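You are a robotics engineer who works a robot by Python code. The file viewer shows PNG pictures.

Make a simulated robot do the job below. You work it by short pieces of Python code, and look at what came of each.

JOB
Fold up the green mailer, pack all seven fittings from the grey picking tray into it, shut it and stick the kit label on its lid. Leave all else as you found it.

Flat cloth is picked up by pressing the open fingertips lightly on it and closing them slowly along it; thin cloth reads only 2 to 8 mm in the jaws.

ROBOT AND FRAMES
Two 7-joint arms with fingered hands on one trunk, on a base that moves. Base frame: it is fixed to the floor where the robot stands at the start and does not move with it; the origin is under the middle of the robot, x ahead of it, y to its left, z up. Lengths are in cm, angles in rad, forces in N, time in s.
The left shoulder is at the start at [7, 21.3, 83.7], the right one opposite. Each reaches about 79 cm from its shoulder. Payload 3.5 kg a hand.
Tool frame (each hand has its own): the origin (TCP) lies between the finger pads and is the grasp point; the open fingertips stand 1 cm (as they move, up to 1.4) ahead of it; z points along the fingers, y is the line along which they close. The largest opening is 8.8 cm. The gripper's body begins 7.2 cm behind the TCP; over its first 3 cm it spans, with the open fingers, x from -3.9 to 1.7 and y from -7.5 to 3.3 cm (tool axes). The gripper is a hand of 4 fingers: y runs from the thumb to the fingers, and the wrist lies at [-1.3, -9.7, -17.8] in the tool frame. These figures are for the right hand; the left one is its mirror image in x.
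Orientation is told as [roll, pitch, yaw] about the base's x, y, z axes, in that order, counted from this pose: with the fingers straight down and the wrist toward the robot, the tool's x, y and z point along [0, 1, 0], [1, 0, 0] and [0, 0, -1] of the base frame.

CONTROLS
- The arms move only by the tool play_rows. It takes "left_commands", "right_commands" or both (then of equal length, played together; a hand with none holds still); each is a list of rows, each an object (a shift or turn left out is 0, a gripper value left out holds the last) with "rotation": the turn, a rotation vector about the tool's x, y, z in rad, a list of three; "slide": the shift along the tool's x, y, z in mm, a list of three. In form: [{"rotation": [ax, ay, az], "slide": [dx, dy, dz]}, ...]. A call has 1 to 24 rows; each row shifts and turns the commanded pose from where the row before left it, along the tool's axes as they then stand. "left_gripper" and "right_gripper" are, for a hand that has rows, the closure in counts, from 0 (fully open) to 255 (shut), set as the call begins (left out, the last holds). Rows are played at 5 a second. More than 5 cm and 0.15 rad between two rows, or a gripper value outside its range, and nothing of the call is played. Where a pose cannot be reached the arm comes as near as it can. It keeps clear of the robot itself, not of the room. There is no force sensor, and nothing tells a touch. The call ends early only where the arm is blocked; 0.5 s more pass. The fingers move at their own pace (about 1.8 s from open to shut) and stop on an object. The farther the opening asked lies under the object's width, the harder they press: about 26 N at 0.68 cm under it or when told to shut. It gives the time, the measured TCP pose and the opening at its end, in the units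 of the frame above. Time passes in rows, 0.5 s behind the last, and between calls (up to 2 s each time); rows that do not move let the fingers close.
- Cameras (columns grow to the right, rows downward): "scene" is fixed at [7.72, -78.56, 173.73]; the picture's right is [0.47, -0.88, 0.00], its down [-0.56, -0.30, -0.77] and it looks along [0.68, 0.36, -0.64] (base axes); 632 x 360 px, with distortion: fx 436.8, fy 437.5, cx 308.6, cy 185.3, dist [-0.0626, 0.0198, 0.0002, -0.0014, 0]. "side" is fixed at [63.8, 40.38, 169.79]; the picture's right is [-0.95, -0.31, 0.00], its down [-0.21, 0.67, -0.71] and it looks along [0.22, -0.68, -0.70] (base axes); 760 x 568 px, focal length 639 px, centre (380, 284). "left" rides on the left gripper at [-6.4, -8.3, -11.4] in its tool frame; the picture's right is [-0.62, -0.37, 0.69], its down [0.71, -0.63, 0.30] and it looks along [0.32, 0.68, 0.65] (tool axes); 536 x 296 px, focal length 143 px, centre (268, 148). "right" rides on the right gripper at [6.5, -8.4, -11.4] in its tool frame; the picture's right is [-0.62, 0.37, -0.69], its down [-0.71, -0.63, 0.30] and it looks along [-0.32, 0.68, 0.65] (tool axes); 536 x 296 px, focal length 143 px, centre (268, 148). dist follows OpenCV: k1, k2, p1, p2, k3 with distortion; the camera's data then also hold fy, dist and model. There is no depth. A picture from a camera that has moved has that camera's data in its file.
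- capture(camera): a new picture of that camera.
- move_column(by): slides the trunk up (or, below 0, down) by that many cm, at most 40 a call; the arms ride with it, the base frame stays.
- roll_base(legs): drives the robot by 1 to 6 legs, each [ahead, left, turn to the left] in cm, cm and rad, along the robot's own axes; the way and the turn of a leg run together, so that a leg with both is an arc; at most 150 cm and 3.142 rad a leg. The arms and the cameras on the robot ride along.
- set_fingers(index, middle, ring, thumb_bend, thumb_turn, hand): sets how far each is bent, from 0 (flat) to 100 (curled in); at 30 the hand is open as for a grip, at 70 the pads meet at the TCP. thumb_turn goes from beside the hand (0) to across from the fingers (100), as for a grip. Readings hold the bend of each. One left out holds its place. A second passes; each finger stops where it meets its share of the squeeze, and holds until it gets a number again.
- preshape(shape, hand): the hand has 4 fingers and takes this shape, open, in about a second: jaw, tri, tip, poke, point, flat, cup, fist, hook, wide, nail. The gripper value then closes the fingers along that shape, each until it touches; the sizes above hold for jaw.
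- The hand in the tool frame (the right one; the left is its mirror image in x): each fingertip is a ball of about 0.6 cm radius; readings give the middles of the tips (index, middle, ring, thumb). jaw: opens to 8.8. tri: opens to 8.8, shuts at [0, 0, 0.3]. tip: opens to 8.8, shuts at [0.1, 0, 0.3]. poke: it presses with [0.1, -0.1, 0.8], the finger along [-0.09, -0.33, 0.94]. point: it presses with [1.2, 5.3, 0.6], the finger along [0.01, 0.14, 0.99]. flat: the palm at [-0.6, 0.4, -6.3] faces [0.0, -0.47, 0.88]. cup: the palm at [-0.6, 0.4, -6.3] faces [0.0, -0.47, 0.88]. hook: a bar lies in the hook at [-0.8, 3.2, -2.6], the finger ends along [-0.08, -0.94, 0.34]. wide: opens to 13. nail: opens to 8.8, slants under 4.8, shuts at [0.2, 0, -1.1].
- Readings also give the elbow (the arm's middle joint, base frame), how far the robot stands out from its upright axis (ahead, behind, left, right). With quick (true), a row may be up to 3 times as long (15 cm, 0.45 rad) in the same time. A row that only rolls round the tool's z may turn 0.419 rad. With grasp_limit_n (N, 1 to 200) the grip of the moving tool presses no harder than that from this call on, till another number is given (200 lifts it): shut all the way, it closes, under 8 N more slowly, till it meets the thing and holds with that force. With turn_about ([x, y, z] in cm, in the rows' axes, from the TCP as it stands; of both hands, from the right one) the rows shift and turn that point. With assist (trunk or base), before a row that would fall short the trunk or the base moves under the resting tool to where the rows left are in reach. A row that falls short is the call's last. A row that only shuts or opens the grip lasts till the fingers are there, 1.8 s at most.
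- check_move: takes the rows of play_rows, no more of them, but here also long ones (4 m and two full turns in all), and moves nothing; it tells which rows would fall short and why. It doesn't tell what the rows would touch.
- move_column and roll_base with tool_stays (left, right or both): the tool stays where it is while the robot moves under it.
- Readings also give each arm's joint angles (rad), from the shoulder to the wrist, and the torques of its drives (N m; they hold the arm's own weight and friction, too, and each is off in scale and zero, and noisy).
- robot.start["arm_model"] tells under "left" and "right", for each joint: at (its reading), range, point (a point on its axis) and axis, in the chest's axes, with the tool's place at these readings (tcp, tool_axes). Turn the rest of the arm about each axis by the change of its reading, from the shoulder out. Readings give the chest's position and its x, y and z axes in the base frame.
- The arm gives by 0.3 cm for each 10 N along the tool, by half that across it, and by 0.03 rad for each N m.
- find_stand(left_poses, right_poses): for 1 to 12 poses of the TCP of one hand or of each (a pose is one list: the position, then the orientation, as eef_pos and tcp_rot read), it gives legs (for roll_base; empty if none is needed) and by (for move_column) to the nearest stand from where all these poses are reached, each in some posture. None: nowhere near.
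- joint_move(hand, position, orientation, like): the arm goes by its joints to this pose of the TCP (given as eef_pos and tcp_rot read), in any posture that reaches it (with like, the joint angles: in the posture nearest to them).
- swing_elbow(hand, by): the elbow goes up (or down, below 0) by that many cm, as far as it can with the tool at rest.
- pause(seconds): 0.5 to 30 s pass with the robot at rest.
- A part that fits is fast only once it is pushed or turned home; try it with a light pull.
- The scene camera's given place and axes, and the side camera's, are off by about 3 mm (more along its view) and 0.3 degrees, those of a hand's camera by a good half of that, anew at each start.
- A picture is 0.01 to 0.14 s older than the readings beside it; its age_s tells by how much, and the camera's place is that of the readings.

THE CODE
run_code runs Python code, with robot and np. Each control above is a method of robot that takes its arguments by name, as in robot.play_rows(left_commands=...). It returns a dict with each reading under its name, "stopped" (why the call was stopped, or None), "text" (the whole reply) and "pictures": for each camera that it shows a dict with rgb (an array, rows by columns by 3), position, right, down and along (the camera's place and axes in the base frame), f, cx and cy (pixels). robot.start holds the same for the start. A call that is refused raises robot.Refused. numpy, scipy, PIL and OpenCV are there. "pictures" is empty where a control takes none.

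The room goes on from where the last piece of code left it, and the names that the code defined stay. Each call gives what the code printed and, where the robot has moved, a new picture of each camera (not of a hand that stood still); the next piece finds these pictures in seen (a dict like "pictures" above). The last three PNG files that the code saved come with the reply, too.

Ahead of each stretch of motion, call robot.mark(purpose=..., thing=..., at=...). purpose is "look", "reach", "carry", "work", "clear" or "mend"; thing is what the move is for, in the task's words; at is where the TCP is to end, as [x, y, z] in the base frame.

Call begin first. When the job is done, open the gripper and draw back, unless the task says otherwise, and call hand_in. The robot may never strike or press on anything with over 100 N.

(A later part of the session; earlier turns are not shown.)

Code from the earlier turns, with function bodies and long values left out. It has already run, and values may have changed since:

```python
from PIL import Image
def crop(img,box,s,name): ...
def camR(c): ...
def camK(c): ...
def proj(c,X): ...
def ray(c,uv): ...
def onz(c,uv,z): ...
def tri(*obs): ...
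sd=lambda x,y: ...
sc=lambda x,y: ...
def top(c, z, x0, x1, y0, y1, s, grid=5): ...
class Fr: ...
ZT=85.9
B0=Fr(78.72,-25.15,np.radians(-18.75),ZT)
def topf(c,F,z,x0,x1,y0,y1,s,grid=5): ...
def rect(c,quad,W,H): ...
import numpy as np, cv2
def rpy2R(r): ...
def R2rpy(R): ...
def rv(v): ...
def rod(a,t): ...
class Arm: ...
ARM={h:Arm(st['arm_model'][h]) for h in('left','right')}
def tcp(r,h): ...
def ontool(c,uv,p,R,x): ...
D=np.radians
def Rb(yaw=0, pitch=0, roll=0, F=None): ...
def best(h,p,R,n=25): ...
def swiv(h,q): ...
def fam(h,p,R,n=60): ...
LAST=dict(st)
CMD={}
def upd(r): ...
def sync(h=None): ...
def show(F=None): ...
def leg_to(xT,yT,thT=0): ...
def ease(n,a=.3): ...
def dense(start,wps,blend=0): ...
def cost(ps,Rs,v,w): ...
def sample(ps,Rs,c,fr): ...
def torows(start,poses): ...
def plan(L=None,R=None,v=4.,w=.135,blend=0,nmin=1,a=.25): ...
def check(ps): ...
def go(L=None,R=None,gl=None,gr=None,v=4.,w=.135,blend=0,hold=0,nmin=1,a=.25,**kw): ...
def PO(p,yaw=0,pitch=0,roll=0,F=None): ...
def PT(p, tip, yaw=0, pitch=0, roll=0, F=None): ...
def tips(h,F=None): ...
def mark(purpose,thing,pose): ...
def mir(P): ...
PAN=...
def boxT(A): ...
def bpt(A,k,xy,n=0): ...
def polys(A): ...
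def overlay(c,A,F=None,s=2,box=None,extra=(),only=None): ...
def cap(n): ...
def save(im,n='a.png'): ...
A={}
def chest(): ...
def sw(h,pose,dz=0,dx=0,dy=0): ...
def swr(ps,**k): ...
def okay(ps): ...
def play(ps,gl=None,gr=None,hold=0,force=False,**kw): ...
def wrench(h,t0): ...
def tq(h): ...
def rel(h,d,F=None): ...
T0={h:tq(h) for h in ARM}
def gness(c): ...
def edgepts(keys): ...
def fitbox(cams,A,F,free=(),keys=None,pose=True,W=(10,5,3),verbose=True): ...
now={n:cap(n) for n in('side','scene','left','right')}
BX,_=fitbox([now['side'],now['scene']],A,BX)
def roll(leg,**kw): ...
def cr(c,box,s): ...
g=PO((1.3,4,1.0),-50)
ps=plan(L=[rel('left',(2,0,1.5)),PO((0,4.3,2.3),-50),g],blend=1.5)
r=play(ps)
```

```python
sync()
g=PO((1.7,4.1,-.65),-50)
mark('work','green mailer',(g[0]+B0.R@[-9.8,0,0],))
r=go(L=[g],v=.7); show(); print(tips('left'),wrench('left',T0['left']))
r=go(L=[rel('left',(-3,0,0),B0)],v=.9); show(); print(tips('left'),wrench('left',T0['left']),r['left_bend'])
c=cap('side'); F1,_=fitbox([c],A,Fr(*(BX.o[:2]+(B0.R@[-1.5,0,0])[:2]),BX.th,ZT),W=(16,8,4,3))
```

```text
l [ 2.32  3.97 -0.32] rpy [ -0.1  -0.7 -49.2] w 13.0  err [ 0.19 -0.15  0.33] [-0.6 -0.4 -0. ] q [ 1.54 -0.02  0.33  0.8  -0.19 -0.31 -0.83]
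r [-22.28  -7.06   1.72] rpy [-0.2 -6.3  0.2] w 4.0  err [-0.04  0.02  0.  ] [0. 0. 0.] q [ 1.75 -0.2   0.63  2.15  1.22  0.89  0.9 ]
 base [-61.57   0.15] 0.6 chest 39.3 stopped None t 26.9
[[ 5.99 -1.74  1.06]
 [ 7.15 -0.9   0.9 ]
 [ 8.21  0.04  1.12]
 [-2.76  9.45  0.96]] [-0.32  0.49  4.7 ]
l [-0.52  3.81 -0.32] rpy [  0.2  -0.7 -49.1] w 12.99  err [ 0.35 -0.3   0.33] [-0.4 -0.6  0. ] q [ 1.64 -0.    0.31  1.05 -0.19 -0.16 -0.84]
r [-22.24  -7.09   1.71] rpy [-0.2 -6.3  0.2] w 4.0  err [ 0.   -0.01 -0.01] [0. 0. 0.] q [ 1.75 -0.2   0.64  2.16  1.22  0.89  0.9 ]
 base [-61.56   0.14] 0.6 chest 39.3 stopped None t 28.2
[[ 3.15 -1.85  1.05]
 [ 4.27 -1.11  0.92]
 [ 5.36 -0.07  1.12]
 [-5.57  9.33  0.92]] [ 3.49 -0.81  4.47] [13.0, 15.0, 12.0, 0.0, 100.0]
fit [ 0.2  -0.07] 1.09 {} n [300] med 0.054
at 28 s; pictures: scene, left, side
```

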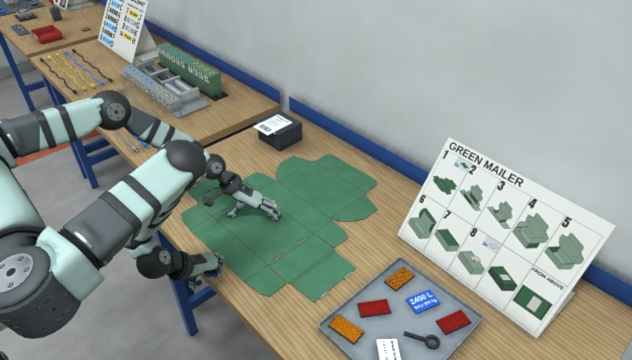

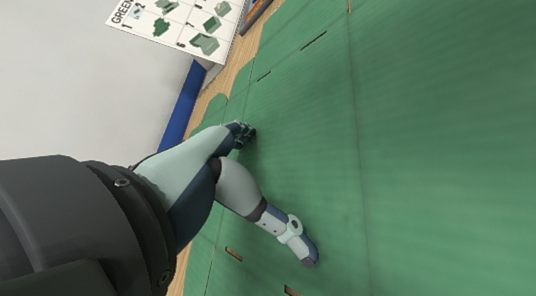

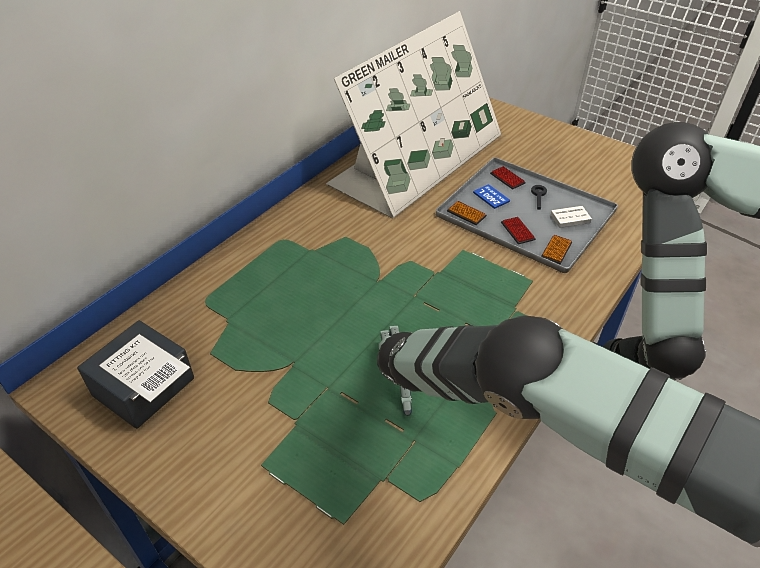

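```python
BX=F1
r=go(L=[rel('left',(0,0,-.6),B0),rel('left',(-2,0,-.6),B0)],v=.6); show(); print(tips('left'),wrench('left',T0['left']),r['left_bend'])
c=cap('side'); F1,_=fitbox([c],A,Fr(*(BX.o[:2]+(B0.R@[-1,0,0])[:2]),BX.th,ZT),W=(16,8,4,3))
```

```text
l [-2.09  3.89 -0.37] rpy [  0.4  -0.7 -49.2] w 12.99  err [ 0.78 -0.22  0.88] [-0.3 -0.8 -0. ] q [ 1.68  0.01  0.3   1.17 -0.2  -0.08 -0.85]
r [-22.26  -7.1    1.7 ] rpy [-0.2 -6.3  0.2] w 4.0  err [-0.01 -0.03 -0.02] [0. 0. 0.] q [ 1.75 -0.2   0.63  2.15  1.22  0.89  0.9 ]
 base [-61.56   0.14] 0.6 chest 39.3 stopped None t 29.9
[[ 1.91 -1.75  0.9 ]
 [ 2.98 -0.96  0.88]
 [ 4.06  0.03  1.24]
 [-6.64  9.69  0.89]] [ 6.35 -0.94 12.9 ] [13.0, 14.0, 12.0, 0.0, 100.0]
fit [ 0.01 -0.09] 1.31 {} n [299] med 0.052
at 30 s; pictures: scene, left, side
```

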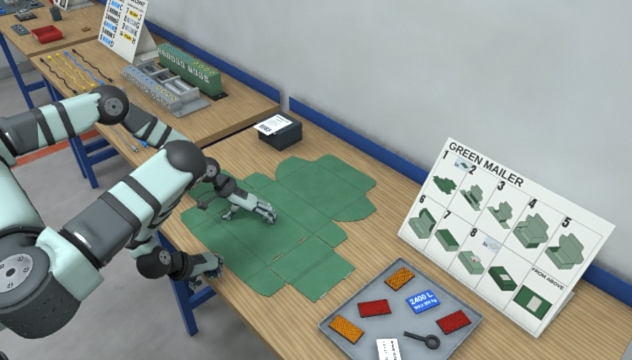

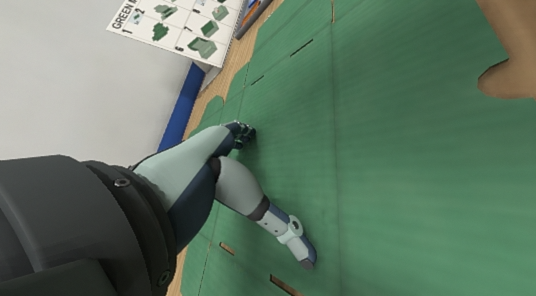

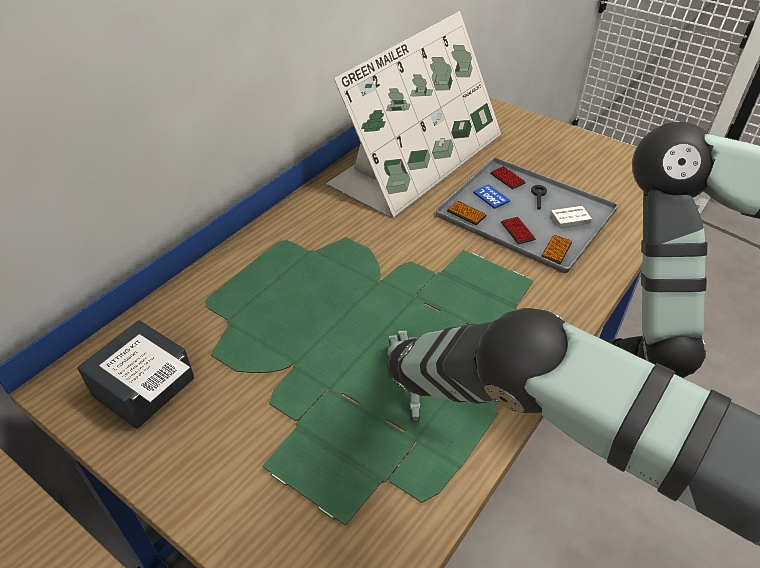

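```python
BX=F1
p,R=tcp(LAST,'right'); c=seen['right'] if 'right' in seen else now['right']
cc=dict(now['right']); pr,Rr=np.array([0,0,0.]),np.eye(3)
HC={'position':np.array([6.5,-8.4,-11.4]),'right':[-.62,.37,-.69],'down':[-.71,-.63,.30],'along':[-.32,.68,.65],'f':142.7,'cx':268,'cy':148}
for n,uv,x in[('tIP',(520,695),.75),('ttip',(588,590),.1),('itip',(728,312),.1),('iDIP',(772,255),.3),('iPIP',(858,190),.6)]: print(n,ontool(HC,(170+uv[0]/7,110+uv[1]/7),pr,Rr,x))
IX=(.08,2.61,-1.05); TH=(.1,-2.55,-1.19); IXL=(-.08,2.61,-1.05); THL=(-.1,-2.55,-1.19)
gL=PT((9,25,2),IXL,0,-4); gR=PT((9,-25,2),IX,0,-4)
mark('mend','green mailer',gL)
r=go(L=[rel('left',(.5,.5,3.2))],v=1.6)
r=upd(robot.preshape(shape='nail',hand='left')); show(); sync()
ps=plan(L=[PT((7,20,4.5),IXL,-10,-3),gL],R=[PT((-14,-12,5),IX,0,2),PT((6,-24,5),IX,0,-3),gR],blend=3); print(okay(ps),swr(ps))
r=play(ps,gl=140); show(); print(tips('left'),tips('right'))
```

```text
tIP [ 0.75 -4.59 -1.58]
ttip [ 0.1  -2.69 -0.76]
itip [ 0.1   2.78 -0.69]
iDIP [ 0.3   3.7  -1.45]
iPIP [ 0.6   4.04 -3.35]
l [-2.35  4.46  2.11] rpy [ -0.1  -0.1 -49.1] w 8.14  err [ 0.04 -0.17  0.16] [-0.1 -0.   0. ] q [ 1.77  0.03  0.3   1.24 -0.19 -0.1  -0.84]
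r [-22.21  -7.08   1.7 ] rpy [-0.2 -6.3  0.2] w 4.0  err [ 0.03  0.   -0.02] [0. 0. 0.] q [ 1.76 -0.2   0.64  2.16  1.23  0.89  0.91]
 base [-61.56   0.14] 0.6 chest 39.2 stopped None t 31.8
(True, 'every row is in reach') {'left': (np.float64(51.1), np.float64(55.6)), 'right': (np.float64(31.9), np.float64(56.3))}
l [ 5.68 25.17  1.14] rpy [-0.1  4.1  1.2] w 3.96  err [-0.08  0.04  0.01] [-0.1  0.1 -0.1] q [ 1.62  0.2   0.3   0.88  0.16 -0.16 -0.34]
r [  6.89 -24.92   1.08] rpy [0.1 4.1 1.2] w 4.0  err [-0.02  0.1  -0.05] [ 0.1  0.1 -0.1] q [ 1.59  0.21  0.28  0.81  0.13 -0.21 -0.36]
 base [-61.57   0.14] 0.6 chest 40.0 stopped None t 35.7
[[ 8.8  24.97  2.06]
 [ 6.25 25.94  5.19]
 [ 5.97 27.26  5.88]
 [ 3.67 25.15  2.55]] [[  8.98 -24.91   1.94]
 [  6.35 -25.69   5.  ]
 [  6.03 -27.17   5.73]
 [  3.82 -24.84   2.46]]
at 36 s; pictures: scene, right, left, side
```

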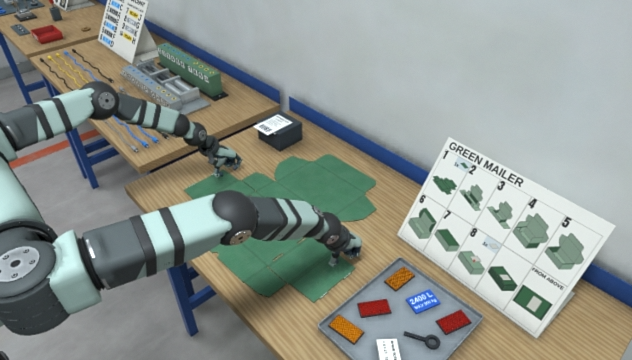

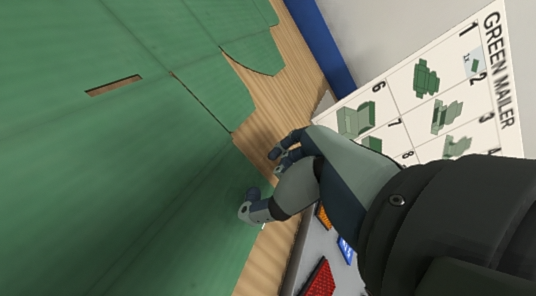

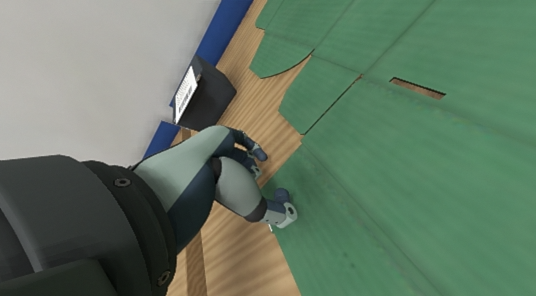

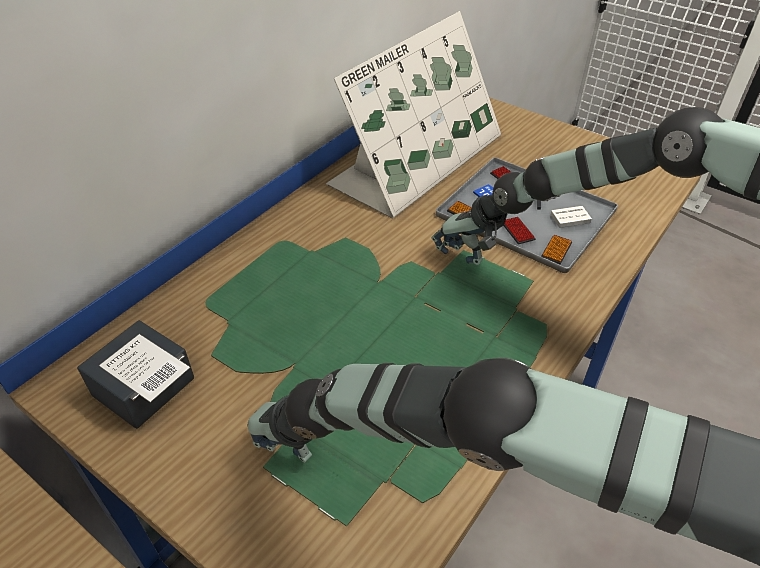

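```python
T0={h:tq(h) for h in ARM}
gL=PT((9,25,.62),IXL,0,-3); gR=PT((9,-25,.62),IX,0,-3)
mark('work','green mailer',(gL[0]+B0.R@[-18,0,0],))
r=go(L=[gL,PT((5.5,25,.62),IXL,0,-3)],R=[gR,PT((5.5,-25,.62),IX,0,-3)],v=.7); show(); print(tips('left')[[0,3]],tips('right')[[0,3]],[wrench(h,T0[h]) for h in ARM])
def shifted(F,dx,dy=0,dth=0): o=F.w([dx,dy,0]); return Fr(o[0],o[1],F.th+D(dth),ZT)
c=cap('side'); F1,_=fitbox([c],A,shifted(BX,-1.5),W=(16,8,4,3))
```

```text
l [ 2.32 25.02 -0.26] rpy [0.2 2.9 1.3] w 4.12  err [ 0.05 -0.03  0.03] [ 0.2 -0.1 -0. ] q [ 1.69  0.25  0.29  1.13  0.15  0.03 -0.34]
r [  3.32 -24.97  -0.07] rpy [0.2 2.9 1.3] w 4.06  err [-0.1   0.13  0.22] [ 0.2 -0.1  0. ] q [ 1.67  0.27  0.27  1.08  0.11 -0.01 -0.37]
 base [-61.56   0.14] 0.6 chest 40.1 stopped None t 38.0
[[ 5.61 24.92  0.64]
 [ 0.45 25.02  1.04]] [[  5.4  -24.87   0.85]
 [  0.25 -24.8    1.21]] [array([1.3 , 0.51, 5.51]), array([1.14, 0.05, 3.65])]
fit [-2.12 -0.12] 1.41 {} n [271] med 0.045
at 38 s; pictures: scene, right, left, side
```

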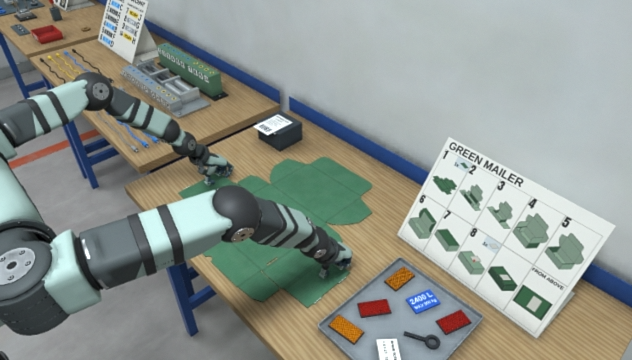

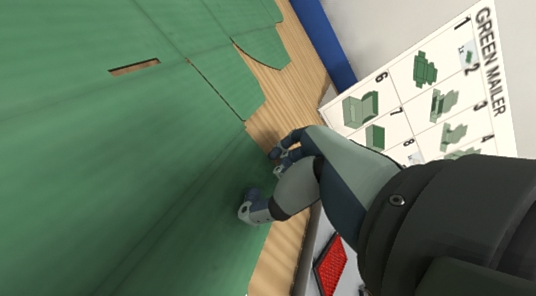

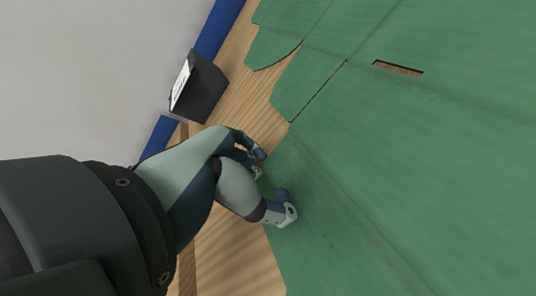

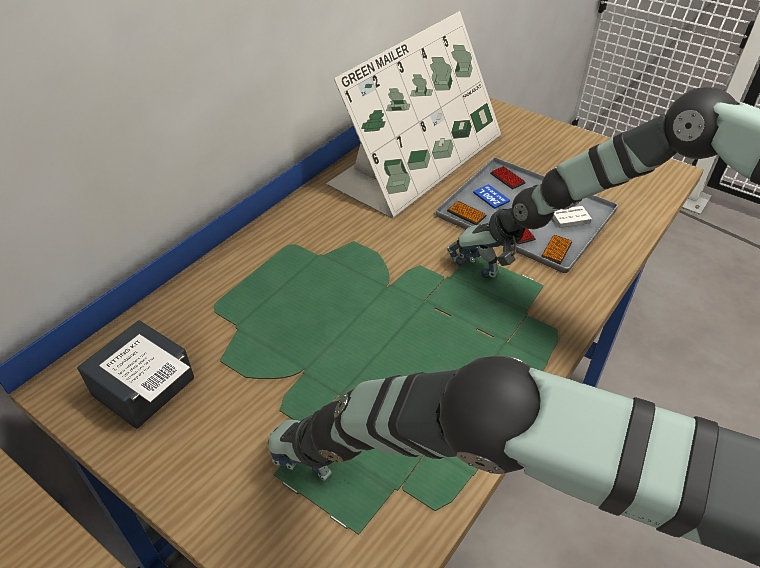

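```python
BX=F1
gL=rel('left',(-14.35,0,0),B0); gR=rel('right',(-15.95,0,0),B0)
mark('work','green mailer',gL)
r=go(L=[gL],R=[gR],v=1.4); show(); print(tips('left',B0)[[0,3]],tips('right',B0)[[0,3]],[wrench(h,T0[h]) for h in ARM])
o=B0.w([-17.2,-.1,0]); c=cap('side'); F1,_=fitbox([c],A,Fr(o[0],o[1],B0.th,ZT),W=(16,8,4,3))
```

```text
l [-12.07  24.94  -0.16] rpy [0.2 2.9 1.3] w 3.95  err [ 0.01 -0.11  0.13] [ 0.2 -0.1 -0. ] q [ 1.9   0.41  0.21  1.84  0.12  0.52 -0.38]
r [-12.56 -25.14  -0.25] rpy [0.1 2.9 1.3] w 4.04  err [-0.04 -0.05  0.04] [ 0.1 -0.1  0. ] q [ 1.92  0.45  0.17  1.88  0.06  0.53 -0.45]
 base [-61.56   0.14] 0.6 chest 39.8 stopped None t 41.5
[[ -9.53  24.87   0.7 ]
 [-14.5   24.86   1.14]] [[-10.03 -24.92   0.62]
 [-15.27 -25.07   1.06]] [array([ 1.17,  2.7 , 11.88]), array([-1.87, -2.63, 13.47])]
fit [-17.48   0.03] -0.48 {} n [186] med 0.052
at 41 s; pictures: scene, right, left, side
```

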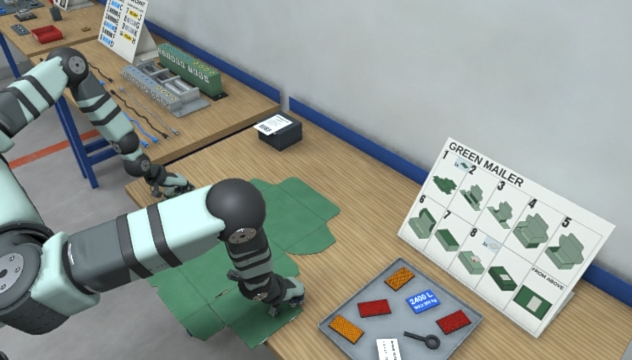

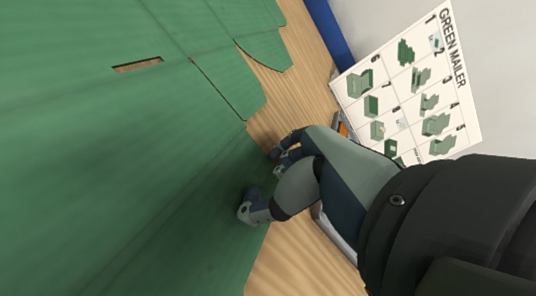

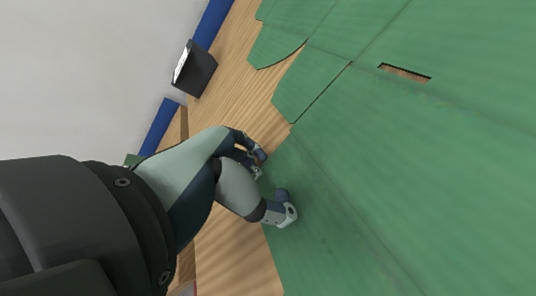

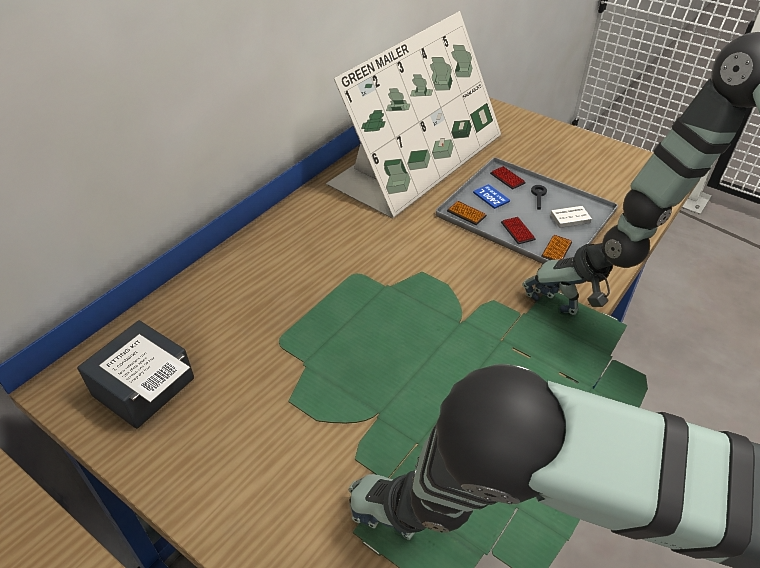

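```python
Fh=Fr(F1.o[0],F1.o[1],F1.th,ZT+.15)
for h in('left','right'): fitbox([seen[h]],A,Fh,W=(8,5,3))
BX=shifted(F1,-.3,.1)
gL=PO((-2.6,1,.8),-30); gR=PT((31,-15,14),IX,-5,0)
mark('reach','green mailer back wall',gR)
r=go(L=[rel('left',(.6,0,.2)),rel('left',(.6,-1,3))],R=[rel('right',(.6,0,.2)),rel('right',(1.5,0,3))],v=1.6,blend=.4)
r=upd(robot.preshape(shape='wide',hand='left')); sync()
ps=plan(L=[PO((-2,4,3),-25),gL],R=[gR],blend=2); print(okay(ps),swr(ps))
r=play(ps,gl=0); show(BX); print(tips('left'),tips('right')[[0,3]]); T0={h:tq(h) for h in ARM}
```

```text
fit [-17.96  -0.13] -0.3 {} n [82] med 0.046
fit [-18.4    0.36] -0.51 {} n [85] med 0.039
(True, 'every row is in reach') {'left': (np.float64(34.9), np.float64(38.8)), 'right': (np.float64(40.1), np.float64(55.9))}
l [-2.28  1.11  0.88] rpy [ -0.1  -0.1 -29.5] w 12.97  err [0.32 0.11 0.08] [-0.1  0.   0.5] q [ 1.82 -0.05  0.5   1.97  0.23  0.72 -0.41]
r [ 28.49 -14.74  12.95] rpy [ 0.2  0.  -4.9] w 4.12  err [ 0.1   0.11 -0.  ] [ 0.2 -0.   0.1] q [ 1.8  -0.    0.37  0.83  0.41 -0.26 -0.18]
 base [-61.57   0.14] 0.6 chest 40.8 stopped None t 47.1
[[ 3.54 -2.77  2.06]
 [ 4.34 -1.58  2.03]
 [ 5.01 -0.39  2.27]
 [-8.41  4.6   2.23]] [[ 31.11 -14.9   14.12]
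 [ 25.75 -14.37  14.12]]
at 47 s; pictures: scene, right, left, side
```

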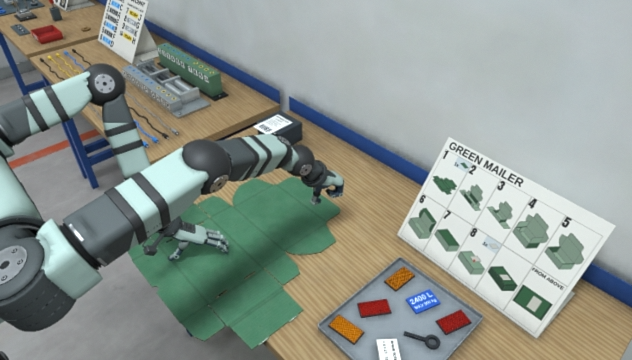

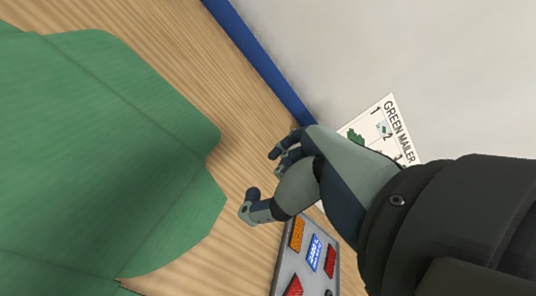

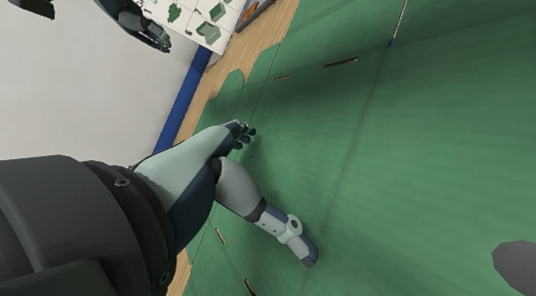

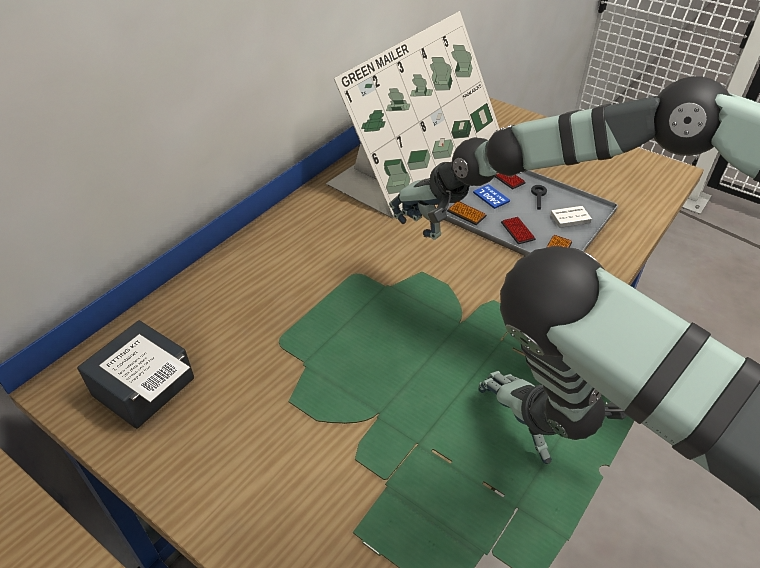

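```python
BX=shifted(BX,-.15,0); sync()
def rock(pose,a,piv=(-4.27,0,.15)):
    Rr=rod(BX.R@[0,1,0],-D(a)); o=BX.w(piv); return o+Rr@(pose[0]-o),Rr@pose[1]
HL=PO((-2.4,1,-.6),-30)
mark('work','green mailer back wall',rock(HL,14))
r=go(L=[HL]+[rock(HL,a) for a in(5,10,14)],v=.6,w=.035); show(BX); print(tips('left'),wrench('left',T0['left']))
```

```text
l [-2.32  1.03  0.05] rpy [  7.1 -11.8 -31.3] w 12.99  err [-0.05  0.03  0.18] [ 0.1  0.2 -0.5] q [ 1.71 -0.11  0.46  2.    0.23  1.1  -0.45]
r [ 28.61 -14.75  12.95] rpy [ 0.2  0.  -4.9] w 4.12  err [-0.03 -0.01  0.  ] [0. 0. 0.] q [ 1.8  -0.01  0.36  0.83  0.41 -0.26 -0.18]
 base [-61.57   0.15] 0.6 chest 40.8 stopped None t 49.9
[[ 2.99 -2.96  2.55]
 [ 3.88 -1.73  2.73]
 [ 4.41 -0.6   3.13]
 [-8.53  4.63 -0.07]] [-0.16 -1.15  3.72]
at 50 s; pictures: scene, left, side
```

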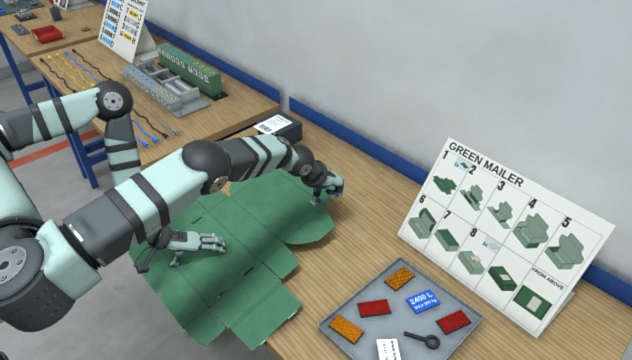

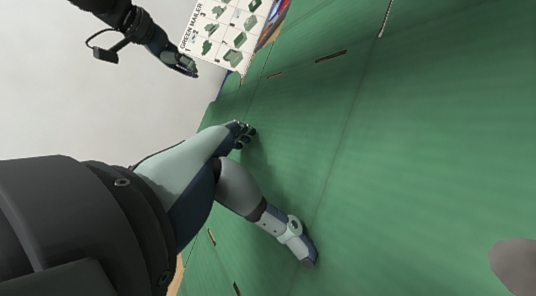

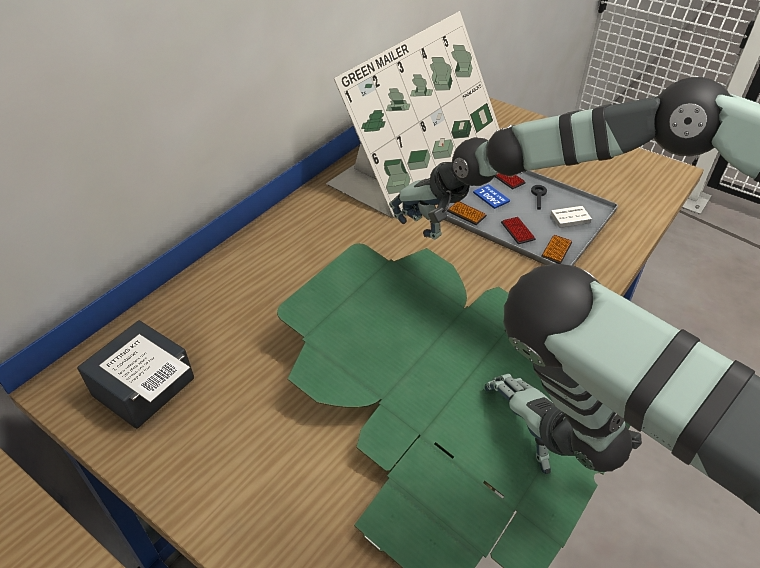

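```python
PIV=[-4.27]
def boxT(A):
    Rr=rod([0,1,0],-np.radians(A.get('tilt',0))); o=np.array([PIV[0],0,.1])
    T={'base':(Rr,o+Rr@(np.array([0,0,.2])-o))}
    for k,(par,o,ax,_) in PAN.items():
        if par is None: continue
        R,t=T[par]; Ri=rod([ax[0],ax[1],0],np.radians(A.get(k,0))); o=np.array([o[0],o[1],0.])
        T[k]=(R@Ri,t+R@(o-Ri@o))
    return T
OFF={'side':B0.R@[-.45,.1,.1],'scene':B0.R@[-.6,0,.1]}
def fx(c,n):
    c=dict(c); c['position']=c['position']+OFF.get(n,0); return c
def V(n): return fx(seen[n],n)
cr_=cap('right')
A={'tilt':13,'B':-4,'lid':-2}
F1,A=fitbox([V('side'),V('scene'),cr_],A,BX,free=('tilt','B','lid'),W=(12,6,3))
print(bpt(A,'dR',(31.3,-11.75)),bpt(A,'dR',(28.9,-18.68)))
save(np.hstack([overlay(V('side'),A,F1,s=2,box=(260,220,620,568)),overlay(cr_,A,F1,s=696/296,box=(0,0,330,296),extra=tips('right',F1))]))
```

```text
fit [-17.92   0.11] -0.53 {'tilt': np.float64(11.7), 'B': np.float64(-1.3), 'lid': np.float64(-0.8)} n [176, 76, 64] med 0.089
[ 30.67 -11.75   6.71] [ 28.31 -18.68   6.31]
at 50 s; pictures: a.png
```

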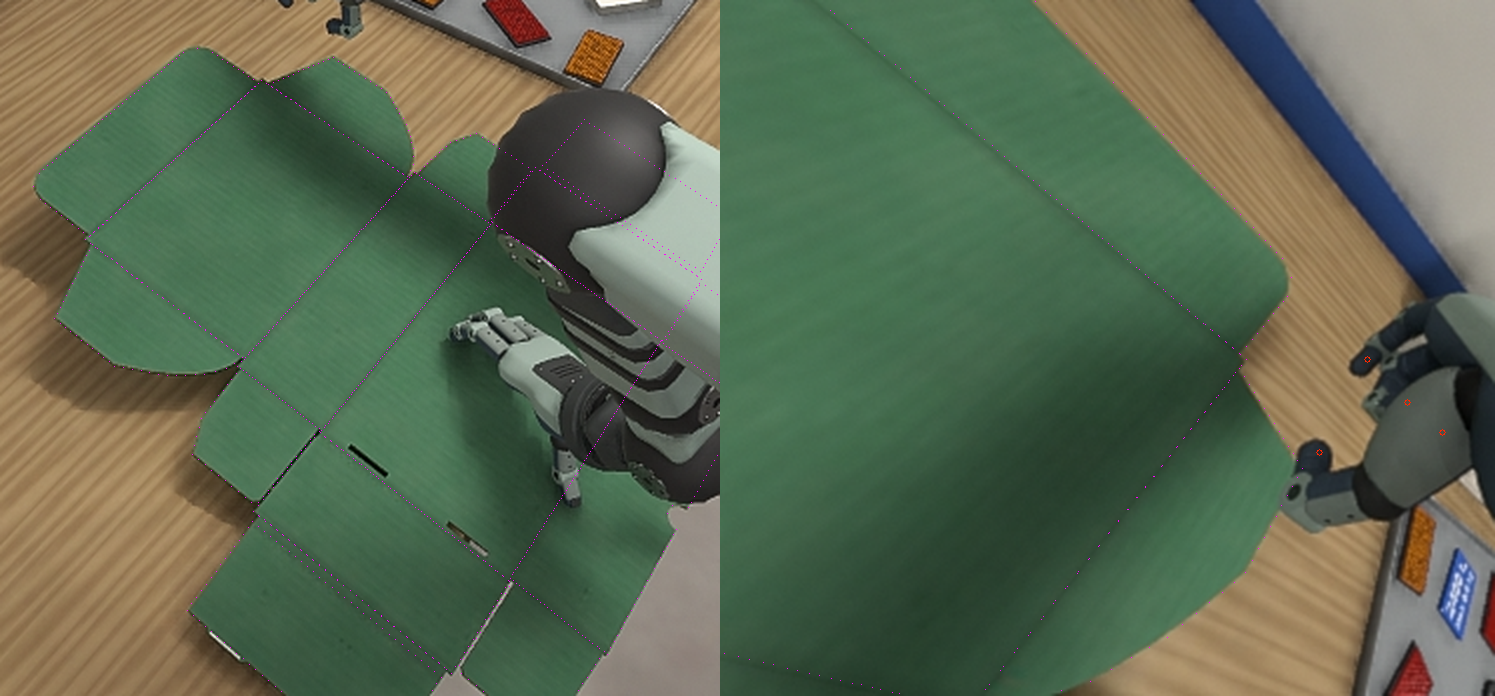

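```python
BX=F1
r=go(L=[rock(HL,a) for a in(19,24)],v=.6,w=.05); show(BX); print(tips('left'),wrench('left',T0['left']))
A['tilt']=21.7; cr_=cap('right'); cs=fx(cap('side'),'side')
F1,A=fitbox([cs,cr_],A,BX,free=('tilt','B','lid'),W=(12,6,3))
print(bpt(A,'dR',(30.35,-14.5)),BX.l(F1.w(bpt(A,'dR',(30.35,-14.5)))))
```

```text
l [-2.25  1.1   0.19] rpy [ 12.4 -20.1 -32.8] w 12.97  err [ 0.02  0.08 -0.03] [ 0.2  0.5 -0.6] q [ 1.64 -0.15  0.43  2.    0.23  1.34 -0.47]
r [ 28.46 -14.74  13.21] rpy [ 0.2 -0.1 -4.8] w 4.12  err [-0.18 -0.04  0.26] [-0.  -0.1  0. ] q [ 1.8  -0.01  0.36  0.83  0.41 -0.26 -0.18]
 base [-61.57   0.15] 0.6 chest 40.7 stopped None t 51.3
[[ 2.56 -2.89  3.56]
 [ 3.31 -1.76  3.78]
 [ 3.86 -0.53  4.37]
 [-8.35  4.71 -0.98]] [-0.68 -1.31  3.72]
fit [-17.98   0.01] -0.46 {'tilt': np.float64(20.9), 'B': np.float64(-2.0), 'lid': np.float64(1.0)} n [175, 45] med 0.058
[ 28.21 -14.5   12.07] [ 28.17 -14.57  12.07]
at 51 s; pictures: scene, left, side
```

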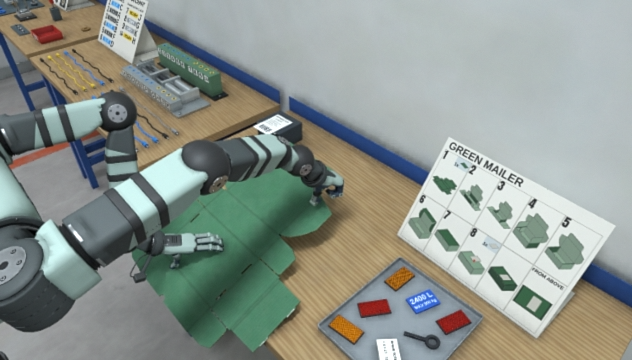

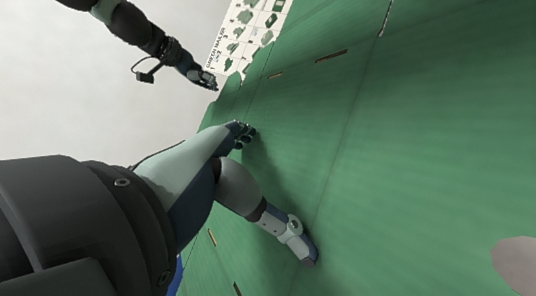

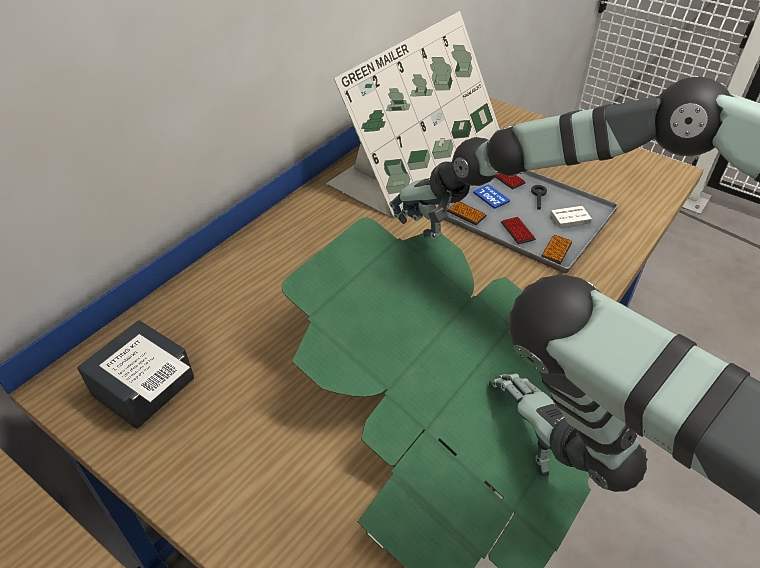

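```python
BX=F1; sync('right')
def lidpose(Aa,ov,n,yaw,pitch,y=-13.9): return PT(bpt(Aa,'dR',(30.56-ov,y),n),IX,yaw,pitch)
g1=lidpose(A,-1.5,-1.1,-5,-6); g2=lidpose(A,.6,-1.0,-5,-6)
mark('reach','green mailer back wall',g2)
r=go(R=[g1,g2],v=1.1,blend=.4); show(BX); print(tips('right')[[0,3]])
save(overlay(cap('right'),A,s=5,box=(150,70,350,250),extra=tips('right')))
```

```text
l [-2.17  1.19  0.18] rpy [ 12.4 -20.1 -32.9] w 13.0  err [ 0.04  0.06 -0.04] [ 0.2  0.5 -0.6] q [ 1.64 -0.15  0.43  2.    0.23  1.34 -0.48]
r [ 25.63 -13.91  10.09] rpy [-0.1  6.1 -4.8] w 4.12  err [ 0.15 -0.16 -0.14] [-0.   0.1  0.2] q [ 1.77 -0.02  0.37  0.87  0.43 -0.31 -0.17]
 base [-61.56   0.14] 0.6 chest 40.7 stopped None t 53.0
[[ 28.36 -14.06  10.97]
 [ 23.04 -13.55  11.55]]
at 53 s; pictures: scene, right, side, a.png
```

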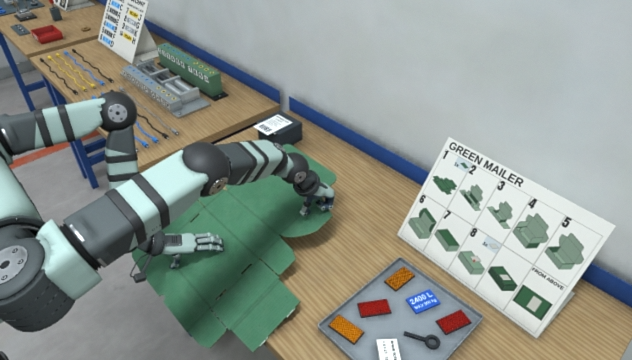

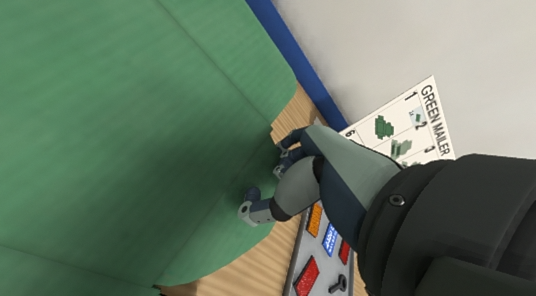

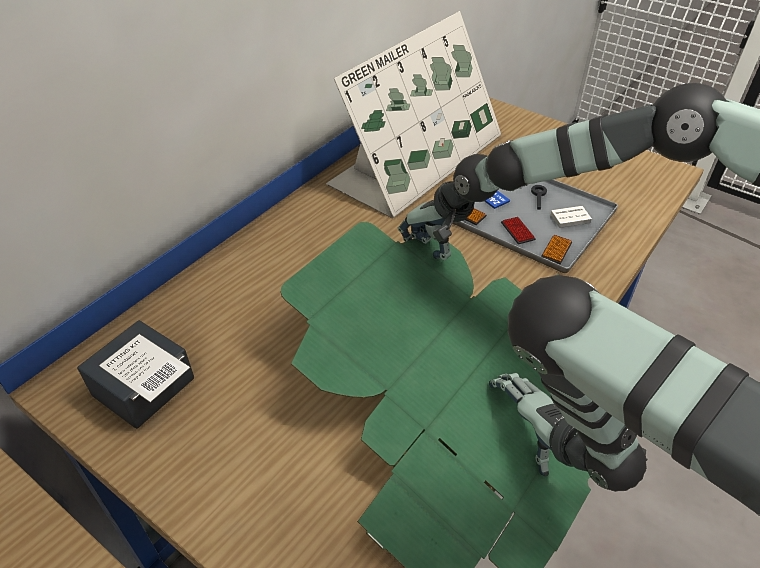

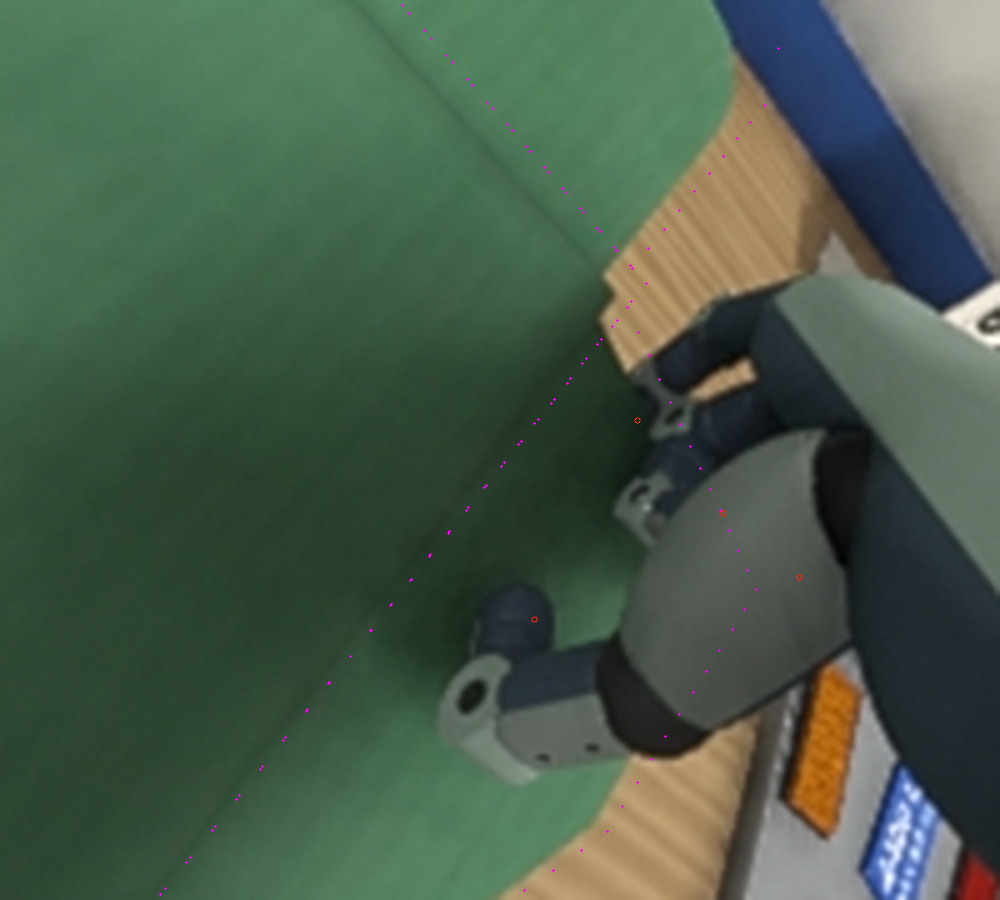

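```python
def fx(c,n):
    c=dict(c); c['position']=c['position']+OFF.get(n,0)+({'right':.28,'left':-.08}.get(n,0))*np.array(c['right']); return c
def C_(n): return fx(cap(n),n)
F2,A2=fitbox([V('right')],A,BX,free=(),keys=['tuck','dR','lid'],W=(10,6,3))
print(BX.l(F2.w(bpt(A2,'dR',(30.56,-13.9)))))
F2,A2=fitbox([V('side'),V('right')],A,BX,free=('tilt','B','lid'),W=(10,6,3))
print(BX.l(F2.w(bpt(A2,'dR',(30.56,-13.9)))),bpt(A,'dR',(30.56,-13.9)))
```

```text
fit [-18.2    0.73] -1.18 {} n [26] med 0.034
[ 28.   -13.54  12.14]
fit [-18.     0.02] -0.47 {'tilt': np.float64(20.6), 'B': np.float64(-0.8), 'lid': np.float64(-2.6)} n [164, 26] med 0.056
[ 28.58 -13.89  11.54] [ 28.41 -13.9   12.14]
at 53 s; pictures: none, as the robot has not moved
```

```python
def seq(fL,fR,n,a=.25):
    s=ease(n,a); o={}
    if fL: o['left']=[fL(t) for t in s]
    if fR: o['right']=[fR(t) for t in s]
    return o
def fR(t):
    tl=max(0,20.9-24*t); tot=19.9+30*t
    return lidpose({'tilt':tl,'B':tot-tl},.6+min(.45,4*t),-1+min(.25,2*t),-5+3*t,-6-6*t)
ps=seq(lambda t:rock(HL,24-29*t),fR,14); print(okay(ps),swr(ps))
mark('work','green mailer back wall',ps['right'][-1])
r=play(ps); show(BX); print(tips('left'),wrench('left',T0['left']),tips('right')[[0,3]])
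A={'B':50}
```

```text
(True, 'every row is in reach') {'left': (np.float64(36.7), np.float64(39.0)), 'right': (np.float64(50.6), np.float64(55.1))}
l [-2.35  1.04 -0.09] rpy [ -2.1   1.3 -30.3] w 13.01  err [ 0.08 -0.09  0.67] [-1.2 -2.9 -0.2] q [ 1.81 -0.05  0.47  1.94  0.17  0.67 -0.43]
r [ 19.75 -13.84  15.56] rpy [-0.3 12.  -2.5] w 4.05  err [0.03 0.05 0.03] [-0.3  0.  -0.4] q [ 2.04  0.08  0.45  1.24  0.51 -0.32 -0.19]
 base [-61.57   0.15] 0.6 chest 40.5 stopped None t 56.3
[[ 3.52 -2.99  1.04]
 [ 4.35 -1.66  0.96]
 [ 4.97 -0.53  1.06]
 [-8.44  4.64  1.4 ]] [-0.46  1.05 16.18] [[ 22.52 -13.86  16.02]
 [ 17.31 -13.59  17.28]]
at 56 s; pictures: scene, right, left, side
```

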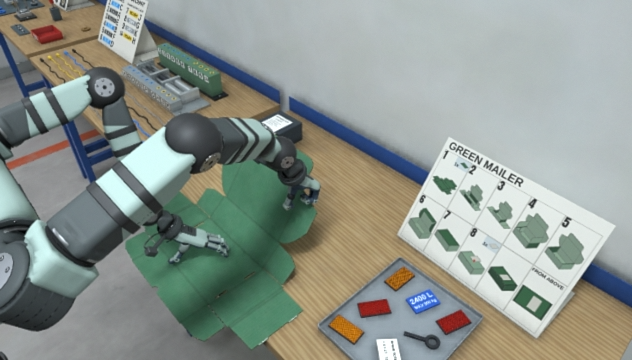

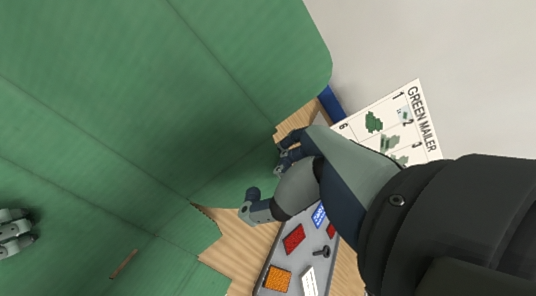

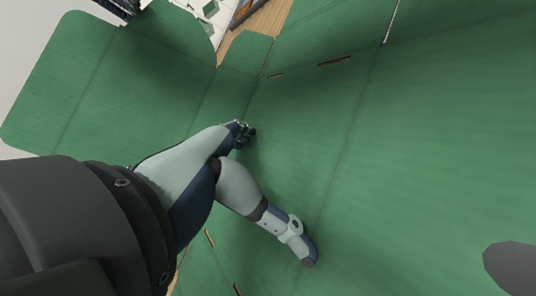

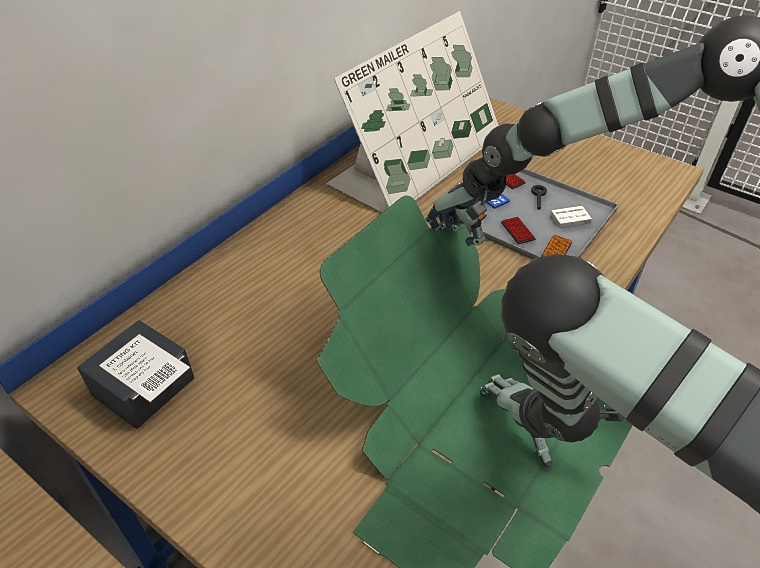

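```python
A={'B':38,'lid':15,'dR':3}
F1,A=fitbox([V('side'),V('right'),V('scene'),V('left')],A,BX,free=('B','lid','dR'),W=(14,8,4,3))
save(np.hstack([overlay(V('side'),A,F1,s=2,box=(290,180,640,540)),overlay(V('left'),A,F1,s=720/296,box=(0,0,400,296))]))
```

```text
fit [-17.99   0.16] -0.67 {'B': np.float64(39.0), 'lid': np.float64(16.0), 'dR': np.float64(2.1)} n [147, 55, 111, 38] med 0.057
at 56 s; pictures: a.png
```

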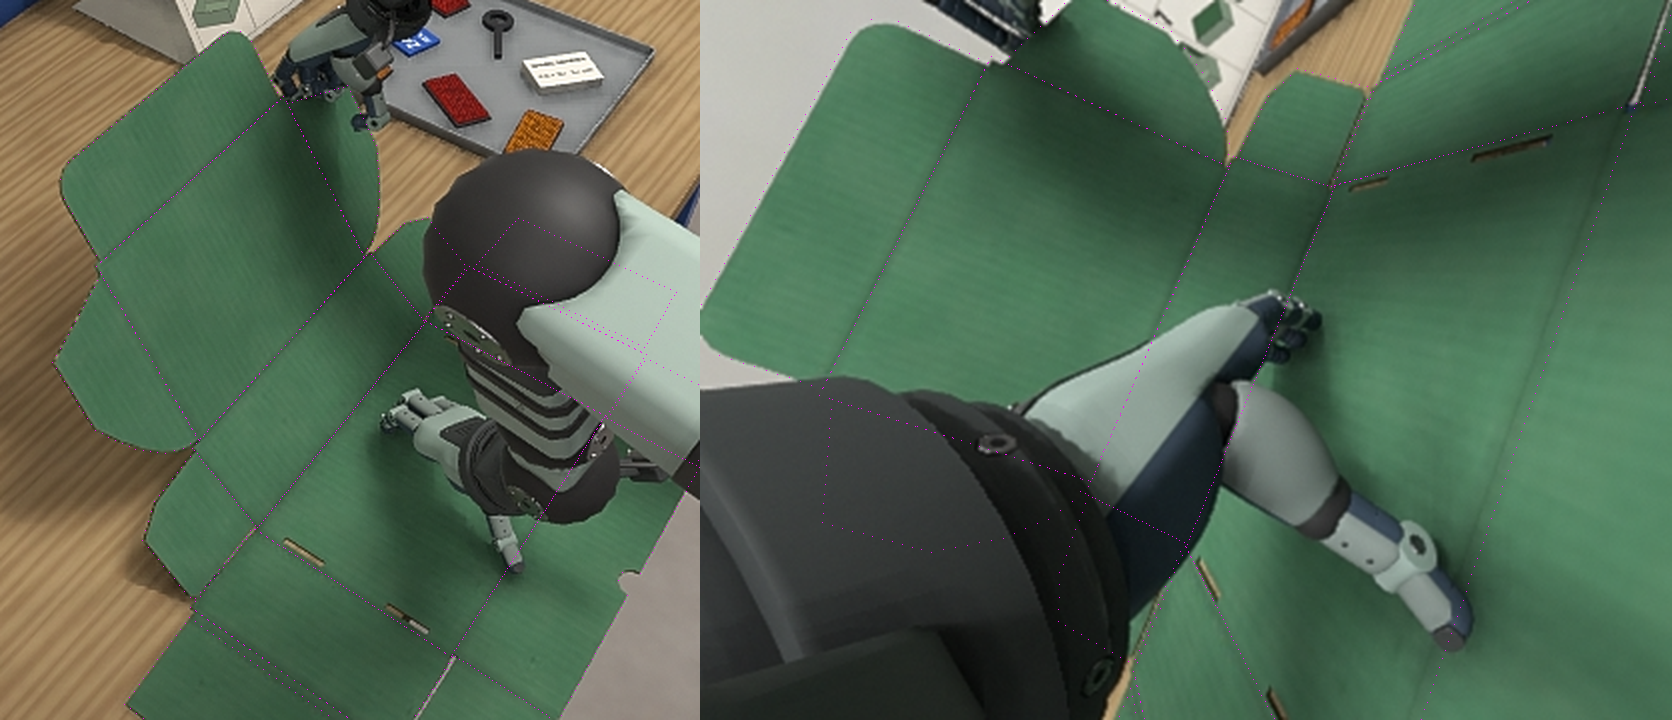

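```python
BX=F1
def fR(t): return lidpose({'B':39+50*t,'lid':16,'dR':2},1.15+.3*t,-.72,-2+9*t,-12-10*t)
print(BX.l(fR(0)[0]),BX.l(CMD['right'][0]))
ps=seq(None,fR,12); print(okay(ps),swr(ps))
mark('work','green mailer back wall',ps['right'][-1])
r=play(ps); show(BX); print(wrench('left',T0['left']),tips('right')[[0,3]])
A={'B':88,'lid':17,'dR':2}
cams=[C_(n) for n in('side','right','scene','left')]
F1,A=fitbox(cams,A,BX,free=('B','lid','dR'),W=(14,8,4,3))
save(np.hstack([overlay(cams[0],A,F1,s=2,box=(290,130,640,490)),overlay(cams[2],A,F1,s=3,box=(110,100,360,340))]))
```

```text
[ 19.72 -13.91  15.23] [ 19.79 -13.96  15.53]
(True, 'every row is in reach') {'right': (np.float64(37.1), np.float64(50.3))}
l [-2.36  0.9  -0.02] rpy [ -1.9   1.  -29.9] w 13.01  err [ 0.06 -0.07  0.74] [-1.2 -3.1  0. ] q [ 1.81 -0.04  0.47  1.94  0.17  0.67 -0.43]
r [  2.96 -14.24  20.78] rpy [-0.2 22.2  6.6] w 4.14  err [ 0.16  0.11 -0.05] [-0.2  0.2 -0.3] q [ 2.45  0.26  0.5   1.95  0.56 -0.29 -0.15]
 base [-61.57   0.15] 0.6 chest 40.5 stopped None t 59.8
[ 0.58  1.17 17.5 ] [[  5.75 -13.8   20.78]
 [  0.84 -14.34  22.91]]
fit [-18.02   0.16] -0.55 {'B': np.float64(81.9), 'lid': np.float64(26.0), 'dR': np.float64(7.7)} n [115, 39, 110, 21] med 0.112
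at 60 s; pictures: scene, right, side, a.png
```

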